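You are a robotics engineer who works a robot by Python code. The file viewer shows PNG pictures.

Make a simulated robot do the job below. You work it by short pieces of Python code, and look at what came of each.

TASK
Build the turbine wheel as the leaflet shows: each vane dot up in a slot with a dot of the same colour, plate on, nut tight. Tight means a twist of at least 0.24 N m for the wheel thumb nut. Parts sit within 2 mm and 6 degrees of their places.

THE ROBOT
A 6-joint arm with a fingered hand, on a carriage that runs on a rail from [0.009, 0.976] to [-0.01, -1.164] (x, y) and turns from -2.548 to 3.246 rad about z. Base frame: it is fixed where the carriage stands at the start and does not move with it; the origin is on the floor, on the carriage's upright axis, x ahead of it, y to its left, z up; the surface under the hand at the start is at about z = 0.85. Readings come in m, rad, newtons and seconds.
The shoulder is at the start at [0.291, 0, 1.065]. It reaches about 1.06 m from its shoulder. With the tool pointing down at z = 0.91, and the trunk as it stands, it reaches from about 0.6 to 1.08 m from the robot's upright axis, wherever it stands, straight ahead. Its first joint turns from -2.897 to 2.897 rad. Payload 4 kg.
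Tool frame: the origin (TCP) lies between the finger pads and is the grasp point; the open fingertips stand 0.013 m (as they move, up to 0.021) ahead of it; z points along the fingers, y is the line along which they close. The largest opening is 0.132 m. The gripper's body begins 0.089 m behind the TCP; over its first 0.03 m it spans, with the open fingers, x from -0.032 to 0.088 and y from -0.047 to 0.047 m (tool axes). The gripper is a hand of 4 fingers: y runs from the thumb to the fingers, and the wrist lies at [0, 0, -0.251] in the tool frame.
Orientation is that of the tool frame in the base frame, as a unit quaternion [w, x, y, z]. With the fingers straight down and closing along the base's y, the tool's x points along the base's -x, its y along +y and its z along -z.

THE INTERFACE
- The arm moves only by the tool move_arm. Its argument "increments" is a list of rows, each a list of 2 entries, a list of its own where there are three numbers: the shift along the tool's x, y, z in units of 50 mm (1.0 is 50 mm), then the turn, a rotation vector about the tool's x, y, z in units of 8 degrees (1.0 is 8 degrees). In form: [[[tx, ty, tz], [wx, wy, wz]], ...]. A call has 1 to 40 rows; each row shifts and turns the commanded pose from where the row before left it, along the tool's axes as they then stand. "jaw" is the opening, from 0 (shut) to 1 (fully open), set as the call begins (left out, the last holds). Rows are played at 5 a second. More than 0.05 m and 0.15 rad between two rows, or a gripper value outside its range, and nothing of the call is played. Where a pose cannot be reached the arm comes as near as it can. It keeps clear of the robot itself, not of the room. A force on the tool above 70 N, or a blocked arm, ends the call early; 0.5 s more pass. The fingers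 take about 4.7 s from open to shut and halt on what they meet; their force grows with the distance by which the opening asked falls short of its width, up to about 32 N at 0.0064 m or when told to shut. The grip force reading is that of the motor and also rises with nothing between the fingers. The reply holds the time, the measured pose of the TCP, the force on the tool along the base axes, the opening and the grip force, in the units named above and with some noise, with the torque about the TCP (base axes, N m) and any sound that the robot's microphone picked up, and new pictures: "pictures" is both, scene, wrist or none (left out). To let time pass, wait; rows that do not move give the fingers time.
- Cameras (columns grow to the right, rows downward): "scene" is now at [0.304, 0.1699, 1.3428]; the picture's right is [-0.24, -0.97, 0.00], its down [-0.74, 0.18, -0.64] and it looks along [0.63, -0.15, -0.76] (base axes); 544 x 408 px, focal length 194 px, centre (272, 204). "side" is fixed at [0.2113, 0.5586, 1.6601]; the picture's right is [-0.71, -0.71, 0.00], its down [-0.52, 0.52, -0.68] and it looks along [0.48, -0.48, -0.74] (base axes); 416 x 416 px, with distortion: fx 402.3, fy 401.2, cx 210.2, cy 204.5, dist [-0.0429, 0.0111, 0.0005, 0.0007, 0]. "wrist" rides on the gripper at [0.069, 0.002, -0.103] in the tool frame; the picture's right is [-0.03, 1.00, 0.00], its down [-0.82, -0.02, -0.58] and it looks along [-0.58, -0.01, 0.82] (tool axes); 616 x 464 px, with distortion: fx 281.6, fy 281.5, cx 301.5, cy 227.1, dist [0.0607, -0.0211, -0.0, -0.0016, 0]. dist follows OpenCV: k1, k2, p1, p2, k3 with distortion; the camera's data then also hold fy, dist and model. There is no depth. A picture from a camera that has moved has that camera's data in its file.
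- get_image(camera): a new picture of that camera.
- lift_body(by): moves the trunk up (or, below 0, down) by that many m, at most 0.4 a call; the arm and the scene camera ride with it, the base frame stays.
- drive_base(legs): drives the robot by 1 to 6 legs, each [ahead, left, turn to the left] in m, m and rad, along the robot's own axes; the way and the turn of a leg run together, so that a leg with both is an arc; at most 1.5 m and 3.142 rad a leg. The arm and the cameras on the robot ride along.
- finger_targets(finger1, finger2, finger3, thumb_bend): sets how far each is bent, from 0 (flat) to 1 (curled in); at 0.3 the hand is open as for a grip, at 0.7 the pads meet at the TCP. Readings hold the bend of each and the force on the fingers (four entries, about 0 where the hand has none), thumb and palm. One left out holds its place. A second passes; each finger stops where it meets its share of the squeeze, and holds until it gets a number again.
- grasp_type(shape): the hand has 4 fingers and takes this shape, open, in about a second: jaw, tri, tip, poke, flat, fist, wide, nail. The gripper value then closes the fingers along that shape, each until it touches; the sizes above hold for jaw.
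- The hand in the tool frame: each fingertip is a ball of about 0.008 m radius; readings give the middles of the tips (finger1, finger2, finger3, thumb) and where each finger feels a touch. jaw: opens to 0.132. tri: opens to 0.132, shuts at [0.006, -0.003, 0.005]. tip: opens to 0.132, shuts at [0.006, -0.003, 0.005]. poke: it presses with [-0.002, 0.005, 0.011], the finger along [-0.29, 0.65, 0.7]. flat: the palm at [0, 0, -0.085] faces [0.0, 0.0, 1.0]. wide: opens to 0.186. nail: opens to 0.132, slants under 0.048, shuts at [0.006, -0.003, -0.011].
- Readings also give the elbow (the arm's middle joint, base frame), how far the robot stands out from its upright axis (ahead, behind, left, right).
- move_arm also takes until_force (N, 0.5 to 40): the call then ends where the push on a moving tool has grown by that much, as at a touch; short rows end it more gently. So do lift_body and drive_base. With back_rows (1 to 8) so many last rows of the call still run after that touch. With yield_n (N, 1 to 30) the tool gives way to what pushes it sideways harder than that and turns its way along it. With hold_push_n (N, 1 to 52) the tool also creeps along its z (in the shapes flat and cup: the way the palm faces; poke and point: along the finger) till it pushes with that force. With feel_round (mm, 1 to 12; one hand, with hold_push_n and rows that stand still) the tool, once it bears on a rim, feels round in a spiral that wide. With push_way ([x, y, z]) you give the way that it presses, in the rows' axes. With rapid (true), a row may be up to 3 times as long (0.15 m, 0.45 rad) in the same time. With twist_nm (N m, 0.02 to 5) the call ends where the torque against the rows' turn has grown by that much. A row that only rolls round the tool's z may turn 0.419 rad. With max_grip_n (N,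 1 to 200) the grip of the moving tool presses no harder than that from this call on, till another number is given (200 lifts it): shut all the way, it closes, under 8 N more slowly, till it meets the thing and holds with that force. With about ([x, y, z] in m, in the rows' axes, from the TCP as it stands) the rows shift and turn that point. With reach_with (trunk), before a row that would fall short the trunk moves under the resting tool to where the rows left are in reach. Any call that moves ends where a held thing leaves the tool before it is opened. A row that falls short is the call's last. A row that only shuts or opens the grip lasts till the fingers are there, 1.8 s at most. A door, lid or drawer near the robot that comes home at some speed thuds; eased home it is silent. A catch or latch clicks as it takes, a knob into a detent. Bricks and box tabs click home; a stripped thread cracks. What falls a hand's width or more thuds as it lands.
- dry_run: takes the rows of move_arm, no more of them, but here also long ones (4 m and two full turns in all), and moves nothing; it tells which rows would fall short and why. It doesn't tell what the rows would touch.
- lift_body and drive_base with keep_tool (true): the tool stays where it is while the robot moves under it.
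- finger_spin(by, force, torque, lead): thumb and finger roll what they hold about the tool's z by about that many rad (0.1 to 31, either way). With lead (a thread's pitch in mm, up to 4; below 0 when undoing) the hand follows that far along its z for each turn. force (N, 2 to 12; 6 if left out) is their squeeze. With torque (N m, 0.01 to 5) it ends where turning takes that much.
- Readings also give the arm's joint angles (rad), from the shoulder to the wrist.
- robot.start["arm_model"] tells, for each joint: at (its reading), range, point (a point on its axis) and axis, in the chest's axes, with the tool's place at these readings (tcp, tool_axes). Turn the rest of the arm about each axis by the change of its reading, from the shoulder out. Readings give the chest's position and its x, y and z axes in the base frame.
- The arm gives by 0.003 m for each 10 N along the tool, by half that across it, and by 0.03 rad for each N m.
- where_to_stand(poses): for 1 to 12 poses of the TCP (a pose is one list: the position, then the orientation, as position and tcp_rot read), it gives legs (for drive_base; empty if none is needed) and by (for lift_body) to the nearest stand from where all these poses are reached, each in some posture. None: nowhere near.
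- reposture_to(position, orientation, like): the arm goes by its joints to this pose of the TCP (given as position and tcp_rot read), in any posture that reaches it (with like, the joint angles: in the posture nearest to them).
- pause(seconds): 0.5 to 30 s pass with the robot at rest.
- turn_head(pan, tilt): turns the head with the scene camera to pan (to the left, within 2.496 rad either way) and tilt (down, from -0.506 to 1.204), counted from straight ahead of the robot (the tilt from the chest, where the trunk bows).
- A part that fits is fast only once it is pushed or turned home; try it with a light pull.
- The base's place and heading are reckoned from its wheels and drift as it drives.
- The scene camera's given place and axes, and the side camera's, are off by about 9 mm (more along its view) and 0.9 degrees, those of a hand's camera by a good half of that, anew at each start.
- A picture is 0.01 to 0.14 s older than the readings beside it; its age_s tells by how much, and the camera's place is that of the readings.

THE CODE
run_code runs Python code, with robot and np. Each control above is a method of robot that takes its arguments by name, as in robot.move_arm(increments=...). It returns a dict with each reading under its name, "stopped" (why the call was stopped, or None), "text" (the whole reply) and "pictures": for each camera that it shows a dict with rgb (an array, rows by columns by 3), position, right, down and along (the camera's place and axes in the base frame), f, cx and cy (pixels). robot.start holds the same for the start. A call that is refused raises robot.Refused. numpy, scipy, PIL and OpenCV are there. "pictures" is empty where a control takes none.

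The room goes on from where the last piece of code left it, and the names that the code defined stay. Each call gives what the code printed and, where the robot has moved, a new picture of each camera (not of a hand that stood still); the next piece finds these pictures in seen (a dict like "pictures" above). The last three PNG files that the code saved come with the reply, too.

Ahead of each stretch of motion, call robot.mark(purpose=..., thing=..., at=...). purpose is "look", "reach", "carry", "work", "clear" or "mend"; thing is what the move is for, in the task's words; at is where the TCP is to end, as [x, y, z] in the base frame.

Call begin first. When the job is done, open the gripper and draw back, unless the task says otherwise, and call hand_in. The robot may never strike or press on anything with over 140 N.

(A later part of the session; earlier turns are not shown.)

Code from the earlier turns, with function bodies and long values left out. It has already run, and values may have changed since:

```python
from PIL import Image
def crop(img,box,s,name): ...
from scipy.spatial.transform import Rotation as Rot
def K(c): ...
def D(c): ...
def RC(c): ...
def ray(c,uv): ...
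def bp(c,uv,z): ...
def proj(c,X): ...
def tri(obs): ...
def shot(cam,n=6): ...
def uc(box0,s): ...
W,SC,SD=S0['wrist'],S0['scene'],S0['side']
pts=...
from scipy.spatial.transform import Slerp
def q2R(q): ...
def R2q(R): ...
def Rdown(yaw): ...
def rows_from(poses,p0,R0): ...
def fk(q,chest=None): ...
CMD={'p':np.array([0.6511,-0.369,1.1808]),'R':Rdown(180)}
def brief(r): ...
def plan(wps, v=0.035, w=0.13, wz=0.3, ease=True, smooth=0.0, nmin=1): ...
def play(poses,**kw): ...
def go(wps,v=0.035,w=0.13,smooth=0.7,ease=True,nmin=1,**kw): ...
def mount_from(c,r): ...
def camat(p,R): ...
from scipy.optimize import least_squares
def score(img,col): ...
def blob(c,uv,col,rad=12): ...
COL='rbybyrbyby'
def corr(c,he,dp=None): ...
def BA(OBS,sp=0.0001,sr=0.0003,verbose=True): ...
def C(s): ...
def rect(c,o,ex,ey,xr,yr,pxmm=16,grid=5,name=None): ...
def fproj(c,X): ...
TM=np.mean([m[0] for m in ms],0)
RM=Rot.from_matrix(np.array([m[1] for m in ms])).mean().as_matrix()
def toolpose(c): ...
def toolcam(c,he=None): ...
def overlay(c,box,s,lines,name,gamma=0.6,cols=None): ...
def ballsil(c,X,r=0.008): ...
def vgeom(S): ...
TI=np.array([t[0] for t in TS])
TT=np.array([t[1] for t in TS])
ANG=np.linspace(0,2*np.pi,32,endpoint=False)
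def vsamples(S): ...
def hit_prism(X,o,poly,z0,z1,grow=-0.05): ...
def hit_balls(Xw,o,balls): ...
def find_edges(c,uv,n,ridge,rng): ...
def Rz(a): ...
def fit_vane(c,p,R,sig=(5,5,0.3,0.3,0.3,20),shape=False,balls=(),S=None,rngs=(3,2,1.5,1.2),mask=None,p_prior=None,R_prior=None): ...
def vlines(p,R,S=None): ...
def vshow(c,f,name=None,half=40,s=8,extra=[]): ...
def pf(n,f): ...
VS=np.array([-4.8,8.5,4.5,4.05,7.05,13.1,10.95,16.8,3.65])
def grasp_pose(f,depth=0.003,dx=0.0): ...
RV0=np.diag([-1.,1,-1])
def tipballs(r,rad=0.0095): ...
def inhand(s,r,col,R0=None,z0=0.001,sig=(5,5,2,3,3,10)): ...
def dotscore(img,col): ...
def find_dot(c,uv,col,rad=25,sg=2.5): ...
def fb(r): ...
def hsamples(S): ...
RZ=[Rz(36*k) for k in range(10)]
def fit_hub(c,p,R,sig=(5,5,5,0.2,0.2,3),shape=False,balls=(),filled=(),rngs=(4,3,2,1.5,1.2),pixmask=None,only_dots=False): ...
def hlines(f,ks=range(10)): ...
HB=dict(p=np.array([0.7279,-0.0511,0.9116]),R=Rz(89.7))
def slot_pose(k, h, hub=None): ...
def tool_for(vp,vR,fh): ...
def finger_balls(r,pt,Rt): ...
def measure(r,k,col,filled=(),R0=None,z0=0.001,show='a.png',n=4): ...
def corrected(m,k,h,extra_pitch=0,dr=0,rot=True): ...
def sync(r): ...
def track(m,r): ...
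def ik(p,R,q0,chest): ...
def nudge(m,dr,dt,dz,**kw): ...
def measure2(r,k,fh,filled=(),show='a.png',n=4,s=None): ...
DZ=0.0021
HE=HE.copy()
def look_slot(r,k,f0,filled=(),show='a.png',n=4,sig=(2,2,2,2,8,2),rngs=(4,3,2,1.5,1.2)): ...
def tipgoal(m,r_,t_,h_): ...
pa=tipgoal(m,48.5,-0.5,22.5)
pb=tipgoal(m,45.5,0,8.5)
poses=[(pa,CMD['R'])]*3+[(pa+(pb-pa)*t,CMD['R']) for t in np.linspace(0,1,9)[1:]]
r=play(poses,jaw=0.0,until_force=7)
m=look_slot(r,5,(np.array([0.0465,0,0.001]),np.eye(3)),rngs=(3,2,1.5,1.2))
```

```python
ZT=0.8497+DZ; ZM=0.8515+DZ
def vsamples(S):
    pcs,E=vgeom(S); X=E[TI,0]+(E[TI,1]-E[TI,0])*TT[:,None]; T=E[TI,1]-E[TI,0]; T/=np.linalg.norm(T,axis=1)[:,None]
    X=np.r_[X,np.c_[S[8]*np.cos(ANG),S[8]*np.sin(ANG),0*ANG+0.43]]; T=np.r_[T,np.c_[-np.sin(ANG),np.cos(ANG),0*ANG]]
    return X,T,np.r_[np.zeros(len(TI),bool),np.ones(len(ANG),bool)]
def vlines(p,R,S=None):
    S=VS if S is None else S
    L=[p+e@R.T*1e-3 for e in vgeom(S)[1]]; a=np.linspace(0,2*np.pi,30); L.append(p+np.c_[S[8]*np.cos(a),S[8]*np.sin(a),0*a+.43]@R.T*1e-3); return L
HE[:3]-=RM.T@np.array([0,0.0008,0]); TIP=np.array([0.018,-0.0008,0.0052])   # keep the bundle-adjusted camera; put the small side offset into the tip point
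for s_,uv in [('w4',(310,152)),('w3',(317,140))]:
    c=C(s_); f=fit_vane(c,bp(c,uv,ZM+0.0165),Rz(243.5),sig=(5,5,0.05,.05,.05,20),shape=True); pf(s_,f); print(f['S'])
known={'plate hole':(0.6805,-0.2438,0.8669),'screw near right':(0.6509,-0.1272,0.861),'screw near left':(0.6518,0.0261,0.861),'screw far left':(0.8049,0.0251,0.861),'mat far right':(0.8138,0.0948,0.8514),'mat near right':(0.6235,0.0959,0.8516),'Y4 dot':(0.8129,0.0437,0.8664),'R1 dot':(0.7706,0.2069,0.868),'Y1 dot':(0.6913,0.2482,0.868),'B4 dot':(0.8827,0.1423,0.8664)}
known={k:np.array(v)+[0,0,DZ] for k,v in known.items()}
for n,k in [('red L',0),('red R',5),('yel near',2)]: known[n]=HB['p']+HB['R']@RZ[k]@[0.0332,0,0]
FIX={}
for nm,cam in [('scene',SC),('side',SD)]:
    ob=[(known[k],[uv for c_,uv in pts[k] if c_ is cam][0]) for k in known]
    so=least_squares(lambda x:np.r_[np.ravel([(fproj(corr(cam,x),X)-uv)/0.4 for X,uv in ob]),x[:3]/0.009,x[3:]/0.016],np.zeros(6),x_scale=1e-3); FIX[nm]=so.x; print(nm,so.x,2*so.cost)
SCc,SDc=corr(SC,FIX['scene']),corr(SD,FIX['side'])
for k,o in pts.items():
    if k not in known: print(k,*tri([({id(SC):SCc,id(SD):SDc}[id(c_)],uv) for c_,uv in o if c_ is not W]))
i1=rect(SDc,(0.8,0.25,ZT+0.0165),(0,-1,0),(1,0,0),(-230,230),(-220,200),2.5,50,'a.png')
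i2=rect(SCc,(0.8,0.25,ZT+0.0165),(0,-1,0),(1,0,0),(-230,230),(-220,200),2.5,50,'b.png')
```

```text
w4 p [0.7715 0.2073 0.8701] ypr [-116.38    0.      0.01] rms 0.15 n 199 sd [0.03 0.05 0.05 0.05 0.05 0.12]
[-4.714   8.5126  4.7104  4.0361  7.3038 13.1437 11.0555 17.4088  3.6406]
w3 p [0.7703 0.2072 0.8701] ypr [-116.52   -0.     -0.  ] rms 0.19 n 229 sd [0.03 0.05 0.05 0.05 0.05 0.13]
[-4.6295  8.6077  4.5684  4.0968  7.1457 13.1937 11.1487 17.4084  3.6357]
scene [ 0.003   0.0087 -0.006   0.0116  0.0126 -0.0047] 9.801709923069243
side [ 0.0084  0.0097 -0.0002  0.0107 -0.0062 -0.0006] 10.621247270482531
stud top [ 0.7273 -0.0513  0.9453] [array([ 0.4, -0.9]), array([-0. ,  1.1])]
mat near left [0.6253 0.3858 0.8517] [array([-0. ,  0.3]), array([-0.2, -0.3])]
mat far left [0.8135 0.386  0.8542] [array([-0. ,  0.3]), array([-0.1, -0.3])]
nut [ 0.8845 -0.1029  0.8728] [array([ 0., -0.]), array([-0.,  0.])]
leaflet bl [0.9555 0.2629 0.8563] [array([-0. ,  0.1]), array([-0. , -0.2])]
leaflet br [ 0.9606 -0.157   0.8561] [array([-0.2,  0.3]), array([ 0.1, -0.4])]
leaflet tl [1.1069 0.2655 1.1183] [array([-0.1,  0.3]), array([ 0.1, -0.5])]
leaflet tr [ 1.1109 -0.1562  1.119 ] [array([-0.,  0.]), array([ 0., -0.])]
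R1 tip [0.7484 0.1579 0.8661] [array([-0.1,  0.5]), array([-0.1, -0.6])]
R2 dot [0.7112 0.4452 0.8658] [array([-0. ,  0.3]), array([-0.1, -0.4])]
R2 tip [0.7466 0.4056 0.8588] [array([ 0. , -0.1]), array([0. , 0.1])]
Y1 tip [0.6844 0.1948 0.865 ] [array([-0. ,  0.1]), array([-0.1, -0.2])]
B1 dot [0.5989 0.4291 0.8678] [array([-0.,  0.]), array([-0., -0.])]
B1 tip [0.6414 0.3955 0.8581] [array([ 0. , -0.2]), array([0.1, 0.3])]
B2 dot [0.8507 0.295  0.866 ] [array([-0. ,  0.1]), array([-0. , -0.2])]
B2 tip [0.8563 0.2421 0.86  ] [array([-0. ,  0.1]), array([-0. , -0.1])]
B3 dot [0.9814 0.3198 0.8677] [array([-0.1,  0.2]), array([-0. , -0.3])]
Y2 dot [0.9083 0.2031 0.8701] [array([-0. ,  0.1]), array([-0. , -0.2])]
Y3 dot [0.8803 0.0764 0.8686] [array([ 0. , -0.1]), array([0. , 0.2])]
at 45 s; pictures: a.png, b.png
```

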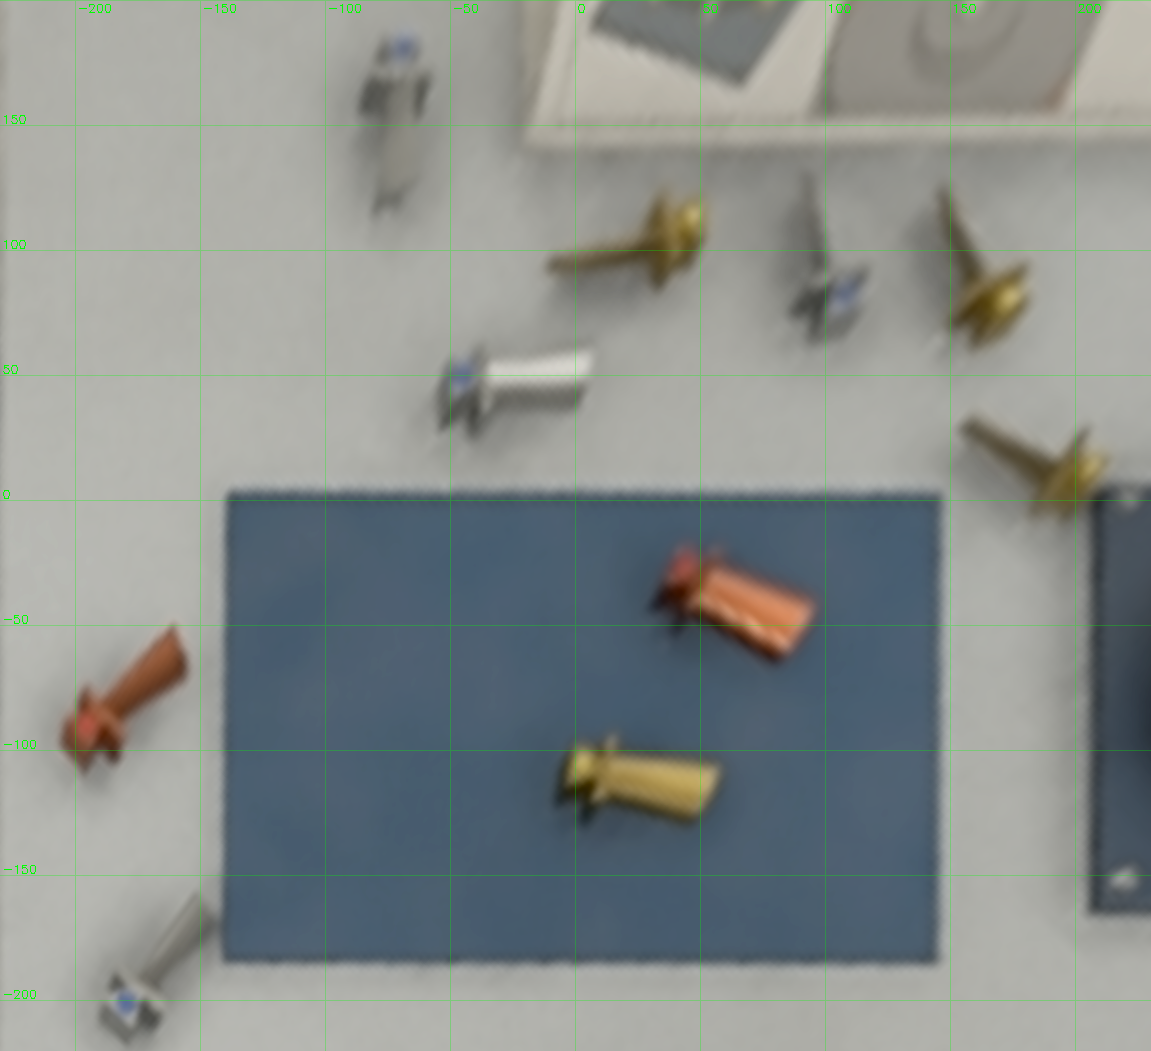

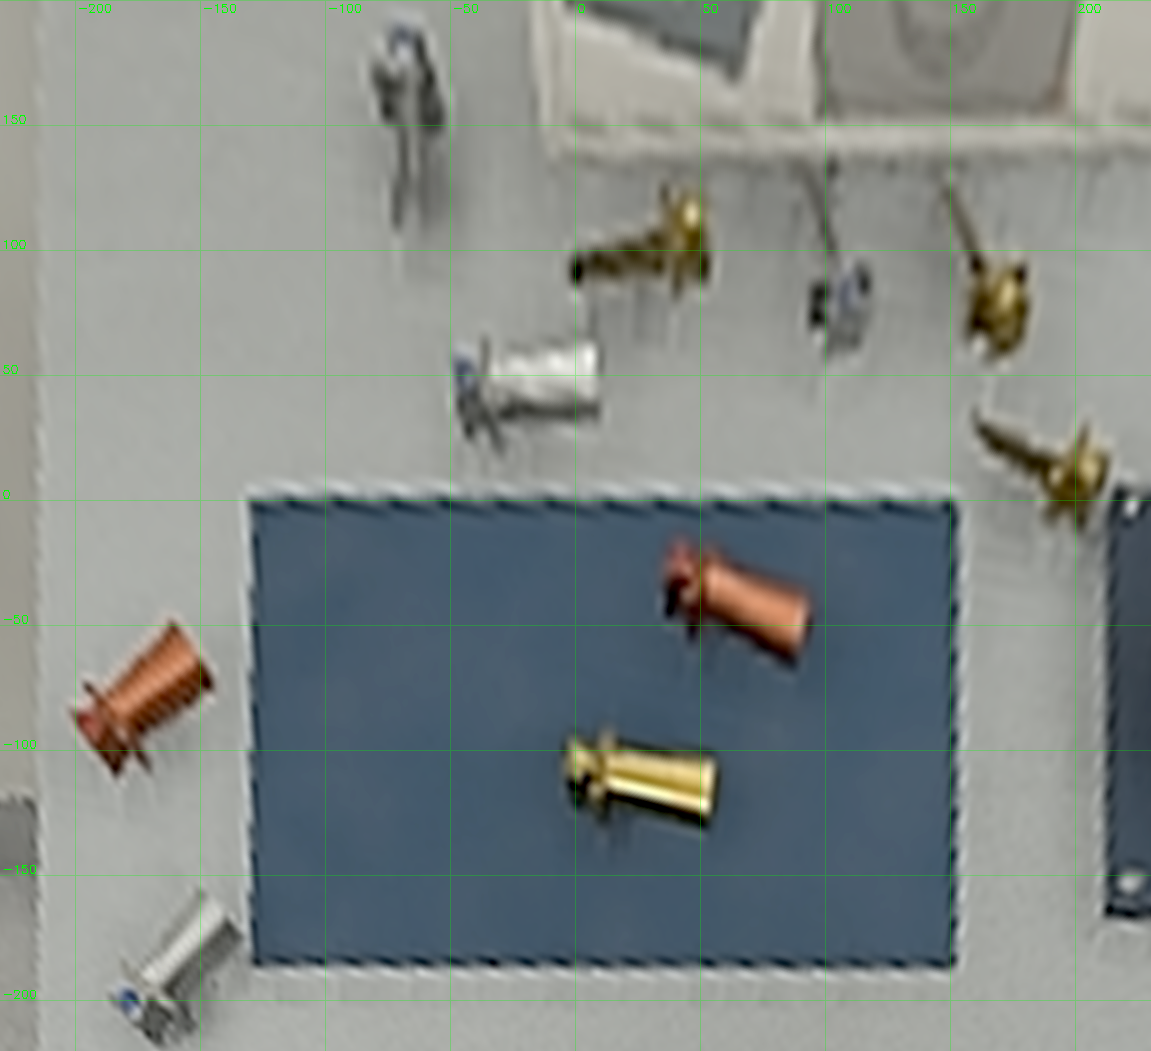

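```python
VS=np.array([-4.7,8.5,4.65,4.05,7.25,13.13,11.05,17.0,3.64]); VH=0.0170
VANES={'R2':(0.710,0.4455,-52),'Y1':(0.6913,0.2482,-101),'Y2':(0.912,0.203,104),'Y3':(0.8803,0.0764,25),'Y4':(0.8129,0.0437,62),'B1':(0.599,0.429,-42),'B2':(0.849,0.295,-87),'B3':(0.981,0.319,178),'B4':(0.8827,0.1423,11.5)}
PITCH=19
def Ry(a): return Rot.from_euler('y',a,degrees=True).as_matrix()
def hold(pitch=None,depth=0.0017,dx=-0.0003):
    RV=RV0@Ry(PITCH if pitch is None else pitch); return dict(R=RV,p=TIP-RV@np.array([dx,0,-depth]),S=VS)
print(Rot.from_matrix(hold()['R']).as_euler('ZYX',degrees=True),hold()['p'])
def vpose(n):
    x,y,a=VANES[n]; return np.array([x,y,(ZM if n=='Y1' else ZT)+0.0168]),Rz(a)
chest=r['chest position']
def ik0(p,R):
    j1=-np.arctan2(p[1]-chest[1],p[0]-chest[0]); yaw=np.arctan2(R[1,0],R[0,0]); j7=(np.pi/2-j1-yaw+np.pi)%(2*np.pi)-np.pi
    q=ik(p,R,[j1,0.45,0,1.9,0,0.75,j7],chest); q[6]=(q[6]+np.pi)%(2*np.pi)-np.pi; return q
for n in VANES: print(n,np.round(ik0(*tool_for(*vpose(n),hold())),2))
for k in range(10): print(k,COL[k],np.round(ik0(*tool_for(*slot_pose(k,0),hold())),2),np.round(ik0(*tool_for(*slot_pose(k,0.06),hold())),2))
```

```text
[180. -19. 180.] [ 0.0172 -0.0008  0.0037]
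R2 [-0.92  0.77  0.    1.56 -0.4   0.94  0.51]
Y1 [-0.65  0.58  0.    1.94 -0.28  0.9   1.05]
Y2 [-0.21  0.82  0.    1.45  0.42  0.93  2.85]
Y3 [-0.09  0.6   0.    1.9   0.33  0.34 -2.21]
Y4 [0.03 0.54 0.   2.03 0.64 0.51 3.04]
B1 [-1.07  0.62  0.    1.87 -0.46  0.79  0.58]
B2 [-0.58  0.84  0.    1.4  -0.32  1.09  0.7 ]
B3 [-0.39  1.41  0.    0.2   0.14  1.8   2.02]
B4 [-0.24  0.62  0.    1.86 -0.04  0.33 -1.5 ]
0 r [0.17 0.35 0.   2.14 0.48 0.77 2.61] [0.17 0.25 0.   2.09 0.42 0.91 2.7 ]
1 b [0.15 0.37 0.   2.11 0.3  0.93 2.16] [0.15 0.27 0.   2.05 0.27 1.07 2.21]
2 y [0.13 0.38 0.   2.09 0.07 1.   1.71] [0.13 0.28 0.   2.03 0.07 1.15 1.72]
3 b [ 0.1   0.38  0.    2.09 -0.16  0.99  1.27] [ 0.1   0.28  0.    2.04 -0.14  1.14  1.24]
4 y [ 0.08  0.36  0.    2.12 -0.37  0.88  0.82] [ 0.08  0.26  0.    2.06 -0.33  1.02  0.76]
5 r [ 0.07  0.34  0.    2.15 -0.53  0.7   0.35] [ 0.07  0.24  0.    2.1  -0.45  0.84  0.24]
6 b [ 0.08  0.32  0.    2.19 -0.56  0.48 -0.22] [ 0.08  0.22  0.    2.13 -0.44  0.62 -0.37]
7 y [ 0.11  0.31  0.    2.21 -0.23  0.31 -1.15] [ 0.11  0.2   0.    2.15 -0.15  0.47 -1.23]
8 b [ 0.14  0.31  0.    2.2   0.42  0.36 -2.39] [ 0.14  0.2   0.    2.15  0.29  0.51 -2.25]
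9 y [0.16 0.32 0.   2.18 0.58 0.56 3.13] [ 0.16  0.22  0.    2.12  0.47  0.7  -3.01]
at 45 s; pictures: none, as the robot has not moved
```

```python
for by in (0.08,0.11,0.14):
    chest=np.array(r['chest position'])+[0,by,0]
    print(by,{n:(round(float(ik0(*tool_for(*vpose(n),hold()))[6]),2),round(float(ik0(*tool_for(vpose(n)[0]+[0,0,0.1],vpose(n)[1],hold()))[6]),2)) for n in VANES})
    print('   ',{k:(round(float(ik0(*tool_for(*slot_pose(k,-0.01),hold()))[6]),2),round(float(ik0(*tool_for(*slot_pose(k,0.06),hold()))[6]),2)) for k in range(10)})
chest=r['chest position']
```

```text
0.08 {'R2': (0.51, 0.4), 'Y1': (0.98, 0.89), 'Y2': (2.73, 2.81), 'Y3': (-2.45, -2.29), 'Y4': (2.92, 3.11), 'B1': (0.6, 0.44), 'B2': (0.65, 0.57), 'B3': (1.9, 1.93), 'B4': (-1.78, -1.73)}
    {0: (2.48, 2.57), 1: (2.03, 2.08), 2: (1.59, 1.59), 3: (1.14, 1.1), 4: (0.7, 0.61), 5: (0.21, 0.08), 6: (-0.42, -0.59), 7: (-1.51, -1.53), 8: (-2.65, -2.48), 9: (2.97, 3.11)}
0.11 {'R2': (0.5, 0.38), 'Y1': (0.95, 0.85), 'Y2': (2.69, 2.77), 'Y3': (-2.53, -2.36), 'Y4': (2.88, 3.06), 'B1': (0.61, 0.43), 'B2': (0.62, 0.54), 'B3': (1.86, 1.88), 'B4': (-1.89, -1.82)}
    {0: (2.44, 2.53), 1: (1.99, 2.03), 2: (1.54, 1.54), 3: (1.1, 1.05), 4: (0.64, 0.56), 5: (0.15, 0.01), 6: (-0.52, -0.67), 7: (-1.64, -1.63), 8: (-2.72, -2.56), 9: (2.93, 3.06)}
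0.14 {'R2': (0.5, 0.36), 'Y1': (0.92, 0.8), 'Y2': (2.65, 2.72), 'Y3': (-2.6, -2.42), 'Y4': (2.85, 3.02), 'B1': (0.62, 0.41), 'B2': (0.6, 0.51), 'B3': (1.82, 1.84), 'B4': (-2.0, -1.9)}
    {0: (2.41, 2.48), 1: (1.95, 1.99), 2: (1.5, 1.49), 3: (1.05, 1.0), 4: (0.59, 0.5), 5: (0.08, -0.05), 6: (-0.62, -0.76), 7: (-1.76, -1.72), 8: (-2.77, -2.62), 9: (2.9, 3.01)}
at 45 s; pictures: none, as the robot has not moved
```

```python
OPEN=0.033/0.132
up=CMD['p']+[0,0.005,0.05]
robot.mark(purpose='clear',thing='first red-dot vane',at=list(map(float,up)))
r=go([(up,CMD['R'])],v=0.02,jaw=OPEN)
s=shot('wrist',5); c=C(s); pt,Rt=toolpose(s)
h=fit_hub(c,HB['p'].copy(),HB['R'],sig=(3,3,3,0.15,0.15,0.3),balls=finger_balls(r,pt,Rt),filled=(5,),rngs=(6,4,3,2,1.5,1.2)); pf('hub',h)
f=fit_vane(c,*slot_pose(5,-0.018,h),sig=(0.4,0.4,3,1,1,1),mask=lambda X:X[:,2]>-1); Rs=h['R']@RZ[5]; print(Rs.T@(f['p']-h['p'])*1e3,np.degrees(Rot.from_matrix(Rs.T@f['R']).as_rotvec()))
Image.fromarray(np.hstack([vshow(c,f,None,extra=hlines(h,[5])),vshow(c,dict(f,S=VS*0.001),None)])).save('a.png')
```

```text
t 46.6 pos [0.7304, -0.1052, 0.9845] err mm [ 1.8 -1.2  1.5] rot err [ 0.1   0.18 -0.05] F [-1.3, -0.6, 0.3] T [-0.01, 0.0, -0.01] open 0.0326 grip 0.1 ff [0.0, 0.0, 0.0, 0.0, 0.1, 0.0] q [0.047, 0.267, 0.0, 2.108, -0.48, 0.813, 0.251] STOP: None
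   extra {"joints allow a turn about the tool's z of": [2.618, -3.142]}
hub p [ 0.7273 -0.049   0.9143] ypr [89.67 -0.01  0.03] rms 0.16 n 330 sd [0.03 0.02 0.06 0.09 0.1  0.05]
[46.0581 -0.0732 -0.9458] [-0.2218  1.2852 -0.5078]
at 47 s; pictures: scene, wrist, side, a.png
```

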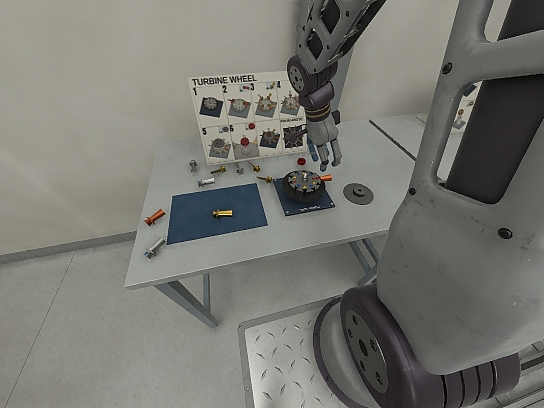

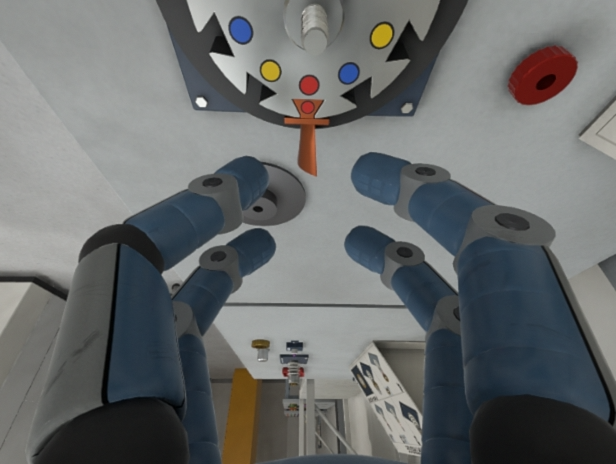

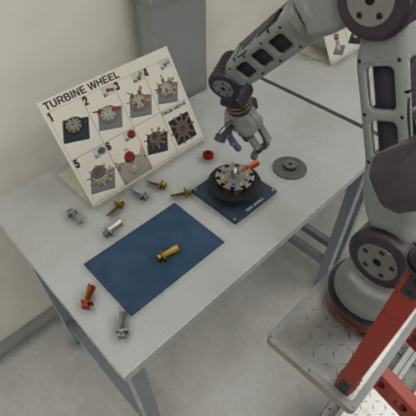

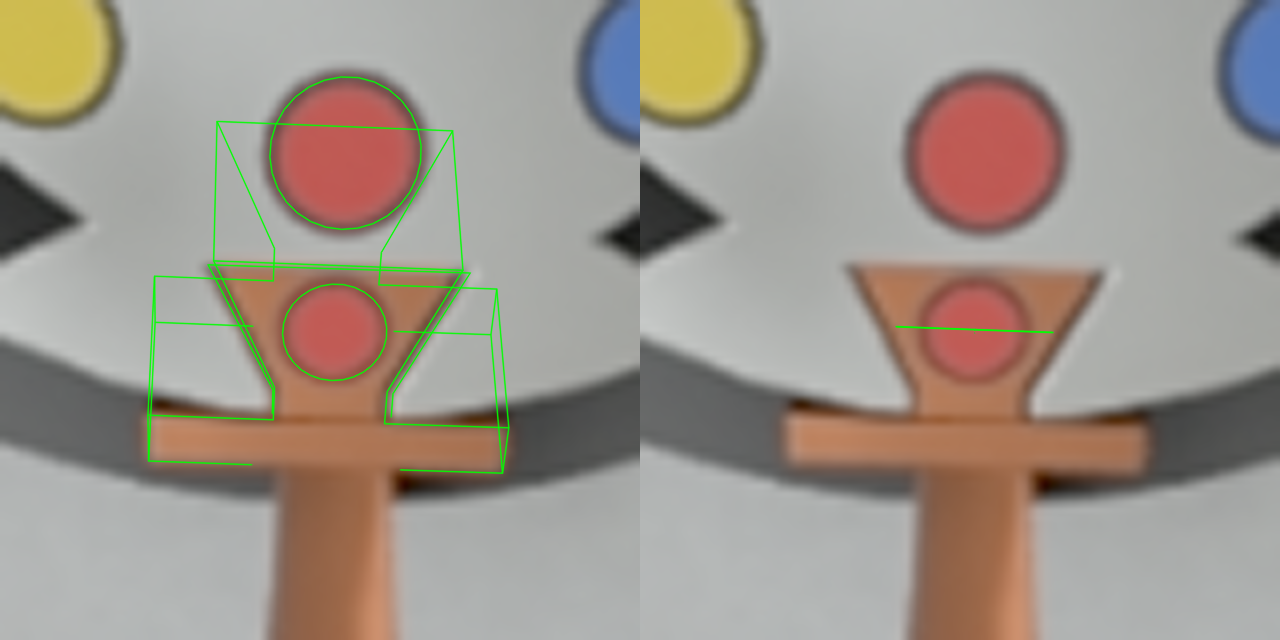

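```python
gp,gR=tool_for(*vpose('R2'),hold())
robot.mark(purpose='reach',thing='second red-dot vane',at=list(map(float,gp)))
b0=np.array(r['robot x, y, heading']); pb0=np.array(r['position'])
r=robot.drive_base(legs=[[0,0.18,0]]); b1=np.array(r['robot x, y, heading']); print(b0,b1,r['position'],r['stopped'])
A=Rz(np.degrees(b1[2]-b0[2])); CMD['p']=A@(CMD['p']-[b0[0],b0[1],0])+[b1[0],b1[1],0]; CMD['R']=A@CMD['R']; brief(r); chest=r['chest position']
def cmd_probe(r):
    # where the controller's commanded pose lies, from dry runs (nothing moves)
    ft=np.array(r['fingertips']); out=[]
    for d in np.linspace(-0.4,0.4,5):
        sh=np.ones(3)*d*1e-3; t=robot.dry_run(increments=[[list(map(float,CMD['R'].T@sh/0.05)),[0,0,0]]])['text']
        W_=np.array(eval(t[t.index('[['):t.index(']]')+2])); out.append((W_-ft@CMD['R'].T).mean(0)-sh)
    return np.mean(out,0)
print('cmd probe - CMD',(cmd_probe(r)-CMD['p'])*1e3)
```

```text
[-0.0012 -0.0001 -0.    ] [ 0.002  0.178 -0.005] [0.7306, 0.0706, 0.984] None
t 48.2 pos [0.7306, 0.0706, 0.984] err mm [-0.7  0.1  1. ] rot err [0.02 0.23 0.06] F [-0.3, 0.3, -1.1] T [0.03, -0.05, 0.01] open 0.0323 grip 0.0 ff [0.1, 0.0, 0.0, 0.0, 0.0, 0.0] q [0.047, 0.269, 0.0, 2.108, -0.48, 0.812, 0.253] STOP: None
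cmd probe - CMD [-0.2225  0.6256  0.2746]
at 48 s; pictures: scene, wrist, side
```

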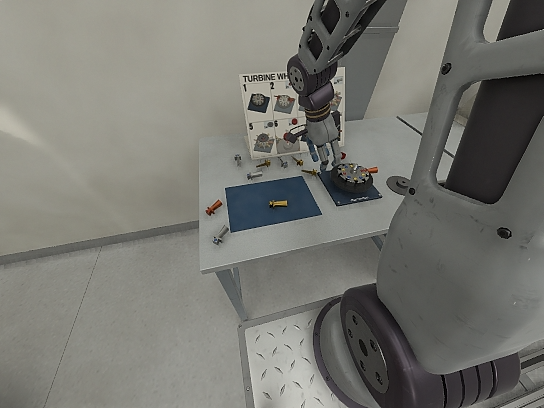

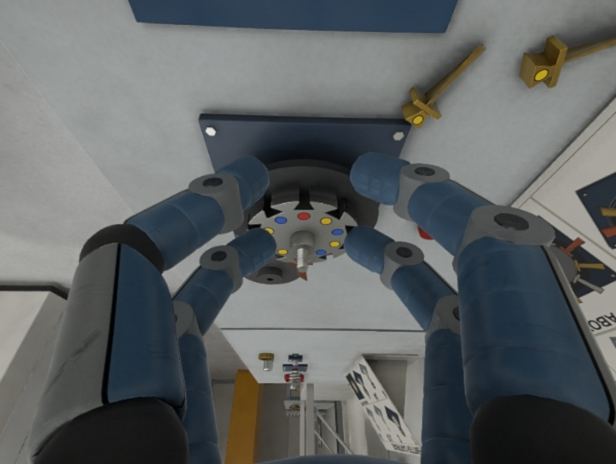

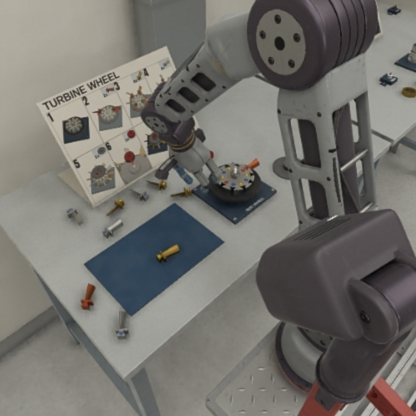

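```python
s=shot('wrist',4); c=C(s); ob=[]
for n,col in [('screw near left','w'),('screw far left','w')]: ob.append((known[n],blob(c,{'screw near left':(211,131),'screw far left':(398,135)}[n],col,7)))
for k,uv in [(0,(303,216)),(1,(281,220)),(9,(325,221)),(8,(337,232))]: ob.append((HB['p']+HB['R']@RZ[k]@[0.0332,0,0.0004],blob(c,uv,COL[k],8)))
ob+= [(known['mat far right'],np.array([446,33.])),(known['mat near right'],np.array([136.5,22.]))]
def T2(x,X): return Rz(x[2])@(X-HB['p'])+HB['p']+[x[0],x[1],0]
so=least_squares(lambda x:np.ravel([fproj(c,T2(x,X))-uv for X,uv in ob]),np.zeros(3),x_scale=[1e-3,1e-3,0.1],loss='soft_l1',f_scale=0.5); print(so.x,np.round(so.fun,1))
x=so.x
VANES={n:(*T2(x,np.array([v[0],v[1],0.87]))[:2],v[2]+x[2]) for n,v in VANES.items()}
LEAF=[T2(x,np.array(p_)) for p_ in [(0.955,0.265,0.853),(0.958,-0.157,0.853),(1.110,-0.157,1.119),(1.107,0.265,1.119)]]
PLATE0=T2(x,known['plate hole']); NUT0=T2(x,np.array([0.8845,-0.1029,0.868])); XODO=x.copy(); HB_OLD=dict(HB)
HB=dict(p=T2(x,HB['p']),R=Rz(x[2])@HB['R'])
def hover_pick(n,via=[],hz=0.022,**kw):
    gp,gR=tool_for(*vpose(n),hold())
    r=go(via+[(gp+[0,0,hz+0.035],gR),(gp+[0,0,hz],gR)],**kw); return r
def find_vane(n,r,show='a.png',nshot=4):
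    s=shot('wrist',nshot); c=C(s); pt,Rt=toolpose(s); p,R=vpose(n)
    uv=find_dot(c,fproj(c,p),n[0].lower(),14); p=bp(c,uv,p[2]+0.0004)-[0,0,0.0004]; balls=finger_balls(r,pt,Rt)
    fs=[fit_vane(c,p,Rz(d)@R,sig=(0.6,0.6,0.7,.15,.15,20),balls=balls) for d in (-8,-4,0,4,8)]
    f=max(fs,key=lambda f:f['n']/(0.3+f['rms'])); pf(n,f); print('   start z',p[2],'moved',np.round((f['p']-vpose(n)[0])*1e3,1),np.round(f['ypr'][0]-VANES[n][2],1))
    if show: vshow(c,f,show)
    f.update(pt=pt,Rt=Rt); return f
r=hover_pick('R2'); f=find_vane('R2',r)
```

```text
[-0.0006 -0.0002 -0.0006] [ 0.7 -0.1 -0.5  0.2  0.1 -0.5  0.2 -0.5 -0.1 -0.5 -0.3 -0.6 -3.1 -0.1  1.6  0. ]
t 51.9 pos [0.7177, 0.4352, 0.9002] err mm [-1.6  1.3  0.5] rot err [-0.12 -0.01  0.16] F [-1.3, 0.1, 0.2] T [0.03, 0.02, -0.04] open 0.0323 grip 0.1 ff [0.0, 0.1, 0.0, 0.0, 0.0, 0.0] q [-0.712, 0.503, 0.0, 2.009, -0.52, 0.716, 0.452] STOP: None
   extra {"joints allow a turn about the tool's z of": [2.443, -3.316]}
R2 p [0.7134 0.4413 0.8673] ypr [-50.31   0.28  -0.1 ] rms 0.19 n 223 sd [0.08 0.09 0.15 0.11 0.11 0.13]
   start z 0.8686 moved [ 3.9 -4.  -1.3] 1.7
at 52 s; pictures: scene, wrist, side, a.png
```

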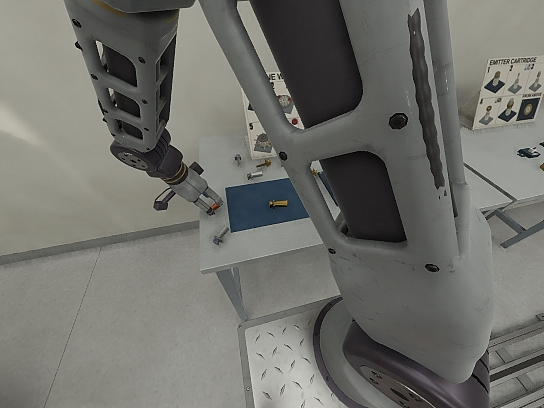

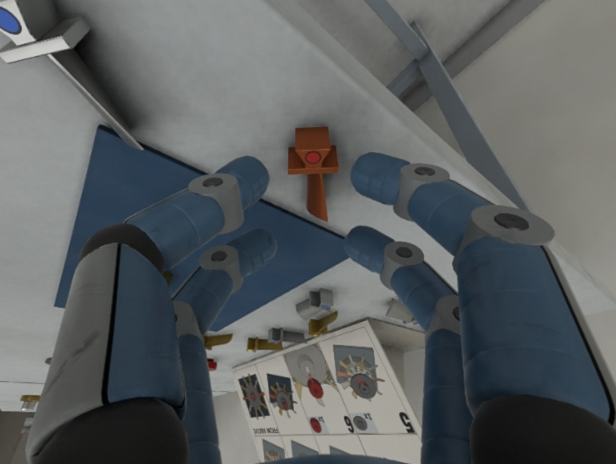

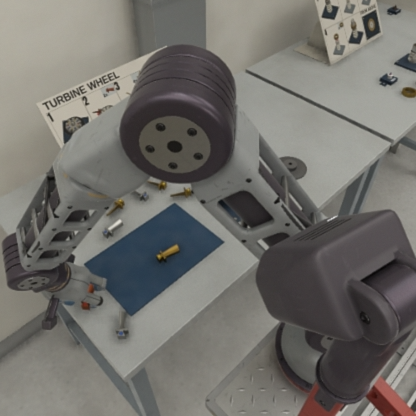

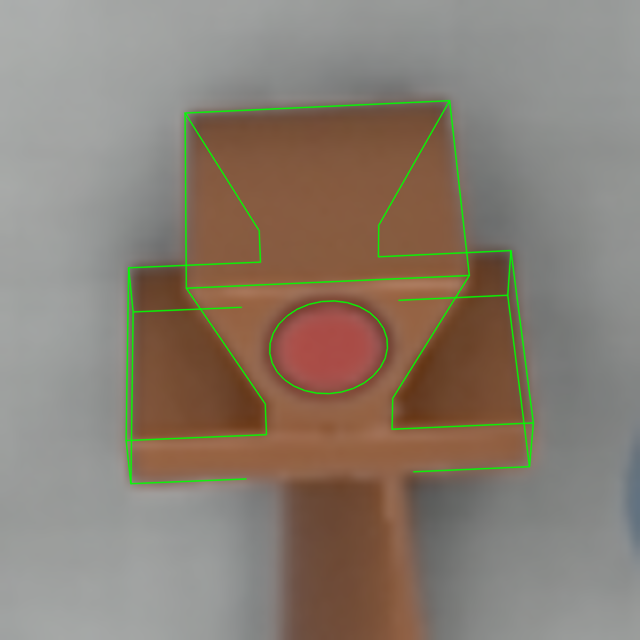

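```python
def along_ray(f,c_pos,z):
    d=f['p']-c_pos; return c_pos+d*(z-c_pos[2])/d[2]
def descend(n,f,wz=0.35,depth=0.0019,pitch=None):
    z=vpose(n)[0][2]*(1-wz)+f['p'][2]*wz; cam=f['pt']+f['Rt']@(TM+RM@HE[:3]); p=along_ray(f,cam,z)
    VANES[n]=(p[0],p[1],f['ypr'][0]); gp,gR=tool_for(p,Rz(f['ypr'][0]),hold(pitch,depth))
    e=(f['pt']-CMD['p'])*0.5
    r=go([(gp-e+[0,0,0.008],gR),(gp-e,gR)],v=0.008,ease=False,smooth=0); return r
def preclose(n,r):
    f=find_vane(n,r); ft=np.array(r['fingertips']); b=f['R'].T@(f['pt']+f['Rt']@TIP-f['p']); print('   ball in vane axes',np.round(b*1e3,2),' by table height: z',round((f['pt']+f['Rt']@TIP-vpose(n)[0])[2]*1e3,2))
    f['fh']=dict(p=f['Rt'].T@(f['p']-f['pt']),R=f['Rt'].T@f['R'],S=VS); return f
r=descend('R2',f); f=preclose('R2',r)
```

```text
t 53.0 pos [0.7232, 0.4321, 0.8765] err mm [-1.   1.7  0.1] rot err [-0.17  0.14 -0.  ] F [-0.5, -0.2, 0.5] T [-0.03, -0.02, -0.04] open 0.0323 grip 0.1 ff [0.0, 0.0, 0.1, 0.1, 0.0, 0.1] q [-0.7, 0.546, 0.0, 2.018, -0.564, 0.66, 0.464] STOP: None
   extra {"joints allow a turn about the tool's z of": [2.443, -3.491]}
R2 p [0.7132 0.4412 0.8687] ypr [-50.3    0.26  -0.09] rms 0.23 n 188 sd [0.09 0.1  0.13 0.11 0.12 0.14]
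   start z 0.8686 moved [ 0.3 -0.6  0.1] 0.0
   ball in vane axes [-0.6   0.33 -2.32]  by table height: z -2.19
at 53 s; pictures: scene, wrist, side, a.png
```

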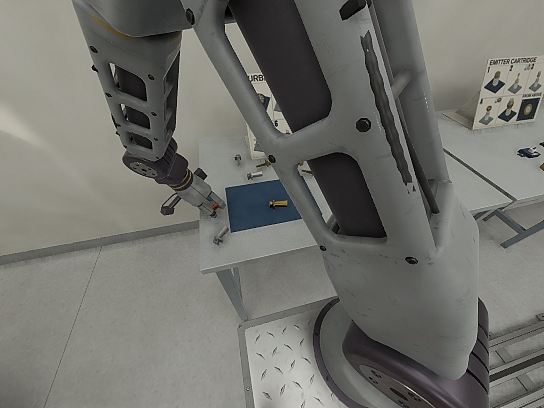

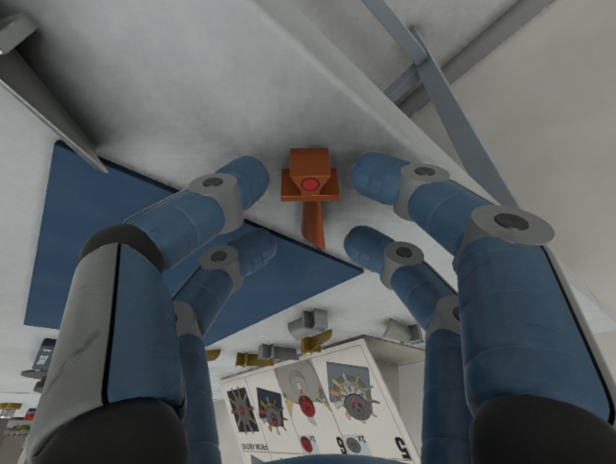

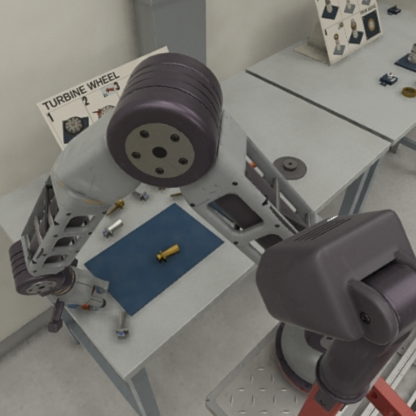

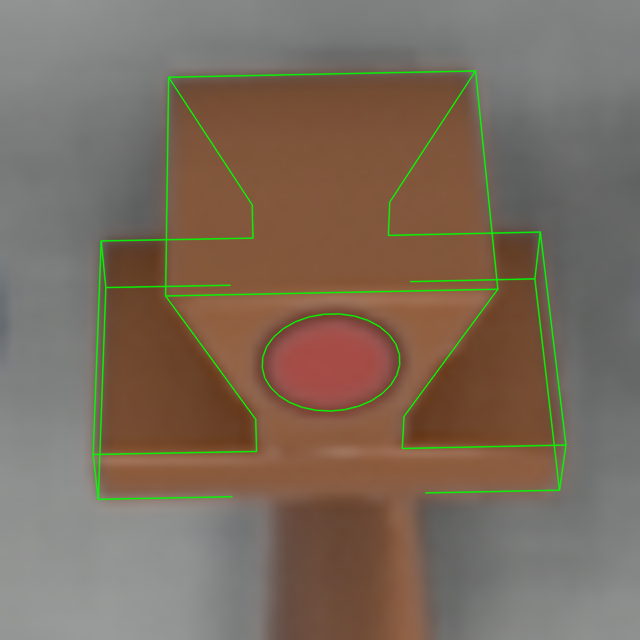

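```python
def refit_inhand(s,r,fh,sig=(1.5,3,0.5,2,2,3),rngs=(4,3,2,1.5,1.2),mask=None,col=None):
    t=toolcam(s); p=fh['p'].copy()
    if col:
        uv=find_dot(t,fproj(t,p),col,14); d=ray(t,uv)[0]; n=fh['R'][:,2]; o=t['position']; p=o+d*((p+0.0004*n-o)@n)/(d@n)-0.0004*n
    balls=[(np.array(x)+[dx,-0.0008,0],0.0088) for x in r['fingertips'] for dx in (-0.001,0.002)]
    f=fit_vane(t,p,fh['R'],sig=sig,balls=balls,rngs=rngs,mask=mask)
    print('  in hand',np.round(f['p']*1e3,2),np.round(f['ypr'],1),'rms %.2f n %.0f'%(f['rms'],f['n']),'shift (vane axes)',np.round(fh['R'].T@(f['p']-fh['p'])*1e3,2),'turn',np.round(np.degrees(Rot.from_matrix(fh['R'].T@f['R']).as_rotvec()),1))
    return t,f
def close_on(f,col,force=10):
    r=play([(CMD['p'],CMD['R'])]*3,jaw=0.04,max_grip_n=force); fb(r)
    s=shot('wrist',4); t,fh=refit_inhand(s,r,f['fh'],col=col); fh['s']=s
    Image.fromarray(np.hstack([vshow(t,fh,None,half=45),vshow(t,dict(fh,S=VS*0.001),None,half=45)])).save('a.png'); return r,fh
r,fh=close_on(f,'r')
```

```text
t 54.4 pos [0.723, 0.4321, 0.8767] err mm [-1.2  1.7  0.3] rot err [-0.17  0.14 -0.  ] F [0.3, 0.6, -0.5] T [0.05, 0.02, 0.01] open 0.0114 grip 4.4 ff [4.0, 0.1, 0.1, 0.1, 3.5, 0.0] q [-0.7, 0.546, 0.0, 2.018, -0.564, 0.66, 0.466] STOP: None
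   extra {'mean force': [-0.14, -0.06, 0.12], 'touch': [[0.0202, 0.0083, 0.0048], None, None, [0.0203, -0.0081, 0.0049]], "joints allow a turn about the tool's z of": [2.443, -3.491]}
  bend [0.67, 0.71, 0.71, 0.66] ff [4.0, 0.1, 0.1, 0.1, 3.5, 0.0] tips [0.0183, 0.0132, 0.0053] [0.0182, -0.0131, 0.0052] touch [[0.0202, 0.0083, 0.0048], None, None, [0.0203, -0.0081, 0.0049]] open 0.0114 None
  in hand [17.63 -1.37  2.69] [ 179.4  -20.1 -179.4] rms 0.21 n 73 shift (vane axes) [-1.09 -0.24  0.17] turn [0.3 0.6 0.6]
at 54 s; pictures: scene, wrist, side, a.png
```

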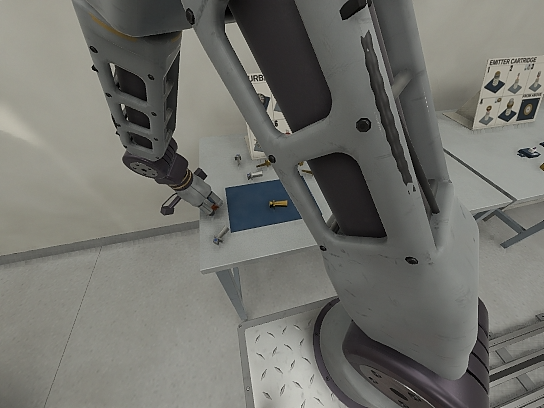

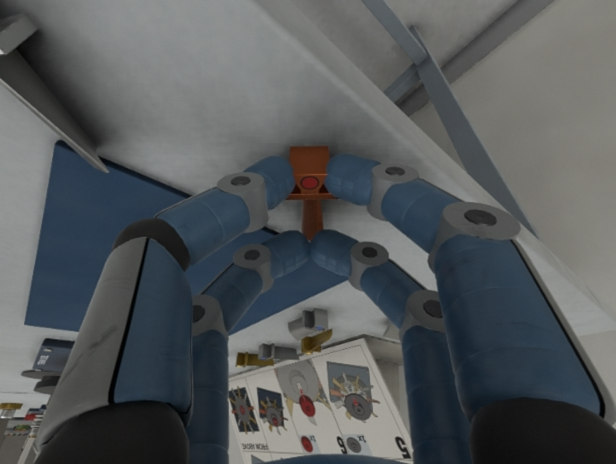

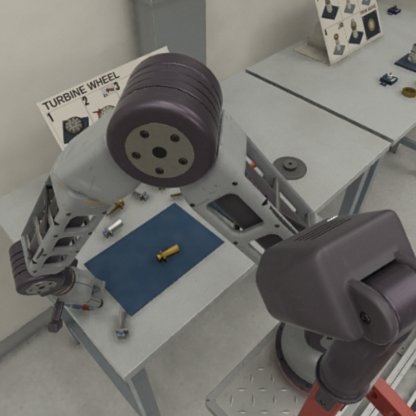

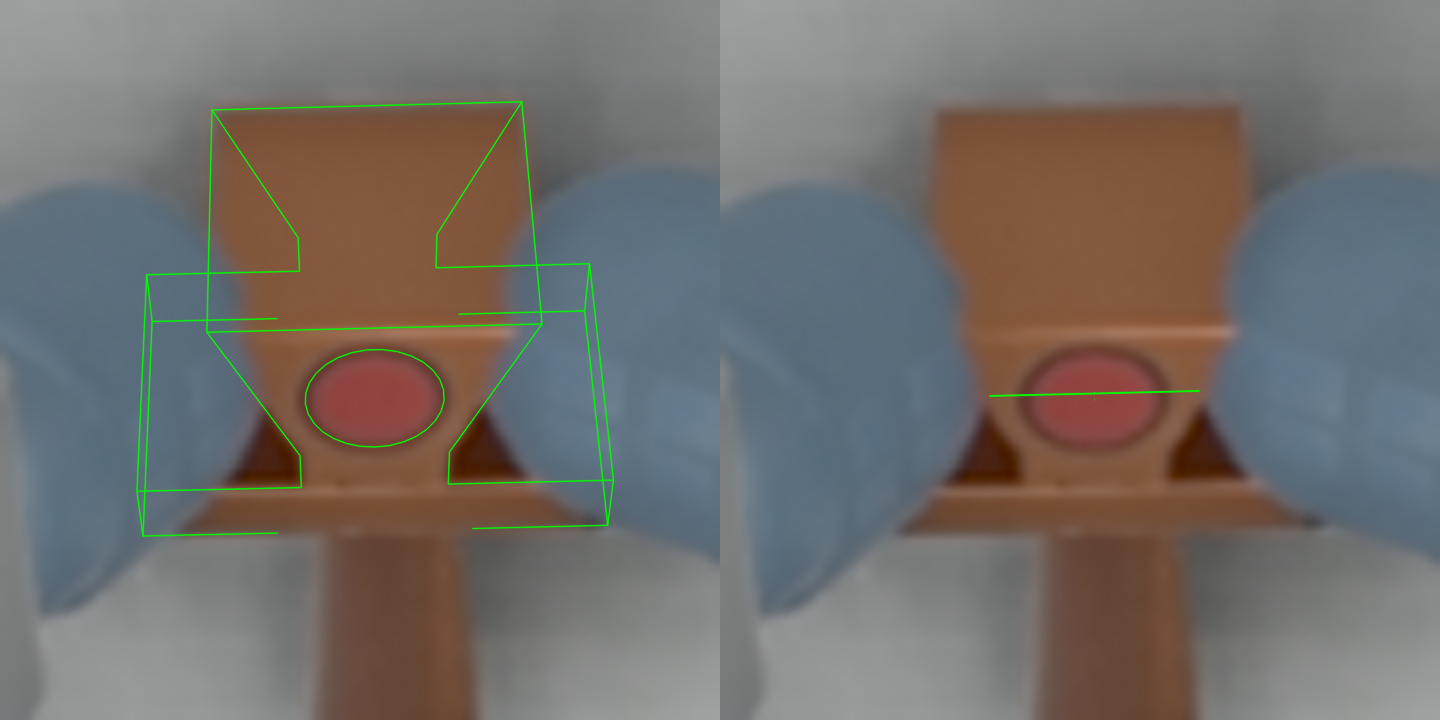

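```python
t=toolcam(fh['s'])
for uv in [(426,171),(511,221),(213,182)]:
    d=ray(t,uv)[0]; o=t['position']; print(np.round((o+d*(0.029-o[0])/d[0])*1e3,1))
for uv in [(404,251),(219,256)]:
    d=ray(t,uv)[0]; o=t['position']; print(np.round((o+d*(-0.007-o[0])/d[0])*1e3,1))
def hand_spheres(opening,fh=None):
    B=[]; yt=opening/2+0.008
    for x in (0.018,-0.018):
        for sg in (1,-1):
            ch=[(yt,0.005,0.0095),(yt+0.014,-0.010,0.011),(0.038+yt*0.52,-0.034,0.012),(0.036,-0.089,0.013)]
            for a,b in zip(ch[:-1],ch[1:]):
                for u in (0,.33,.66): y,z,rr=np.array(a)*(1-u)+np.array(b)*u; B.append((x,sg*y,z,rr))
    B+=[(0.072,y,-0.106,0.021) for y in (-0.012,0.008)]+[(x,y,z,0.026) for x in (-.01,.01) for y in (-.024,.024) for z in (-0.11,-0.14)]+[(0,0,z,0.05) for z in (-0.19,-0.25)]+[(0,0,-0.27,0.07)]
    if fh is not None:
        for X in [(0,-.006,-.0085,.0095),(0,.006,-.0085,.0095),(.009,.009,-.0085,.009),(.009,-.009,-.0085,.009)]+[(x,0,-.0085,.0095) for x in (.02,.03,.04,.048)]: B.append((*(fh['p']+fh['R']@X[:3]),X[3]))
    return np.array(B)
def clearance(poses,opening,fh=None,skip=()):
    B=hand_spheres(opening,fh); out={}
    def upd(n,d,i):
        d=float(np.min(d))
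        if n not in out or d<out[n][0]: out[n]=(d,i)
    for i,(p,R) in enumerate(poses):
        X=p+B[:,:3]@R.T; rr=B[:,3]; q=X-HB['p']; rad=np.hypot(q[:,0],q[:,1])
        upd('stud',np.hypot(np.maximum(rad-0.005,0),np.maximum(q[:,2]-0.036,0))-rr,i)
        upd('boss',np.hypot(np.maximum(rad-0.013,0),np.maximum(q[:,2]-0.012,0))-rr,i)
        upd('wheel',np.hypot(np.maximum(rad-0.102,0),np.maximum(q[:,2],0))-rr,i)
        e1=LEAF[1]-LEAF[0];e2=LEAF[3]-LEAF[0];u=np.clip((X-LEAF[0])@e1/(e1@e1),0,1);v=np.clip((X-LEAF[0])@e2/(e2@e2),0,1)
        upd('leaflet',np.linalg.norm(X-(LEAF[0]+u[:,None]*e1+v[:,None]*e2),axis=1)-rr,i)
        for n in VANES:
            if n in skip: continue
            vp,vR=vpose(n); L=(X-vp)@vR; d=np.maximum(np.maximum(np.array([-.005,-.013,-.017])-L,L-np.array([.055,.013,0])),0); upd('vanes',np.linalg.norm(d,axis=1)-rr,(i,n))
    return {k:(round(v[0]*1e3,1),v[1]) for k,v in out.items()}
def sstep(t,a,b,e=0.2):
    u=np.clip((t-a)/(b-a),0,1); k=1/(1-e)
    return np.where(u<e,k*u*u/(2*e),np.where(u>1-e,1-k*(1-u)**2/(2*e),k*(u-e/2)))
def transit(p1,R1,q0,a=0.12,b=0.09,rot=(0.08,0.9),v=0.035,w=0.14,tail=0.0,lead=0.0):
    p0,R0=CMD['p'],CMD['R']; p1=np.array(p1,float); pe=p1+[0,0,tail]; ps=p0+[0,0,lead]
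    d=(np.degrees(np.arctan2(R1[1,1],R1[0,1])-np.arctan2(R0[1,1],R0[0,1]))+180)%360-180
    T=np.linspace(0,1,400)[:,None]; Pp=(1-T)**3*ps+3*(1-T)**2*T*(ps+[0,0,a])+3*(1-T)*T**2*(pe+[0,0,b])+T**3*pe; T=T[:,0]
    for dps in sorted([d,d-360*np.sign(d)],key=abs):
        sl=Slerp([0,1],Rot.from_matrix(np.array([R0,Rz(-dps)@R1]))); 
        def Rof(t):
            u=np.clip(sstep(t,*rot),0,1); return Rot.from_rotvec(np.radians(dps)*u[:,None]*[0,0,1])*sl(u)
        RR=Rof(T); dr=(RR[:-1].inv()*RR[1:]).magnitude(); dp=np.linalg.norm(np.diff(Pp,axis=0),axis=1); sp=np.cumsum(dp)
        vl=np.minimum(v,np.sqrt(2*0.010*(np.minimum(sp+lead,sp[-1]-sp+tail*0.5)+0.0008)))
        cs=np.r_[0,np.cumsum(np.maximum(dp/vl,dr/w))]; n=int(np.ceil(cs[-1])); tt=np.interp(np.arange(1,n+1)/n*cs[-1],cs,T)
        poses=[(np.array([np.interp(x,T,Pp[:,k]) for k in range(3)]),M) for x,M in zip(tt,Rof(tt).as_matrix())]
        if lead: poses=[(p0+[0,0,lead*0.3],R0),(ps,R0)]+poses
        if tail: poses+=[(p1+[0,0,tail*0.4],R1),(p1,R1)]
        q=np.array(q0,float); Q=[]
        for p_,R_ in poses: q=ik(p_,R_,q,chest); Q.append(q)
        Q=np.array(Q)
        if np.abs(Q[:,6]).max()<2.99 and np.abs(Q[:,4]).max()<2.0: break
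    else: raise RuntimeError('no way: %s'%Q[:,6])
    print(' plan rows',len(poses),'turn %.0f'%dps,'j7',np.round([Q[:,6].min(),Q[:,6].max()],2),'j6 min %.2f'%Q[:,5].min(),'max dq %.2f'%np.abs(np.diff(Q,axis=0)).max(),'top z %.3f'%Pp[:,2].max()); return poses
tp,tR=tool_for(*slot_pose(0,0.005),fh)
poses=transit(tp,tR,r['joint angles'],a=0.13,b=0.05,tail=0.005,lead=0.006); print(clearance(poses,0.012,fh,skip=('R2',)))
```

```text
[ 29.   38.1 -14.7]
[ 29.   47.5 -45.7]
[ 29.  -33.9 -19.5]
[ -7.   37.6 -14.3]
[ -7.  -39.7 -15. ]
 plan rows 35 turn -221 j7 [0.39 2.39] j6 min 0.66 max dq 0.08 top z 0.985
{'stud': (32.1, 32), 'boss': (24.2, 34), 'wheel': (4.0, 34), 'leaflet': (190.8, 20), 'vanes': (35.3, (0, 'B1'))}
at 54 s; pictures: none, as the robot has not moved
```

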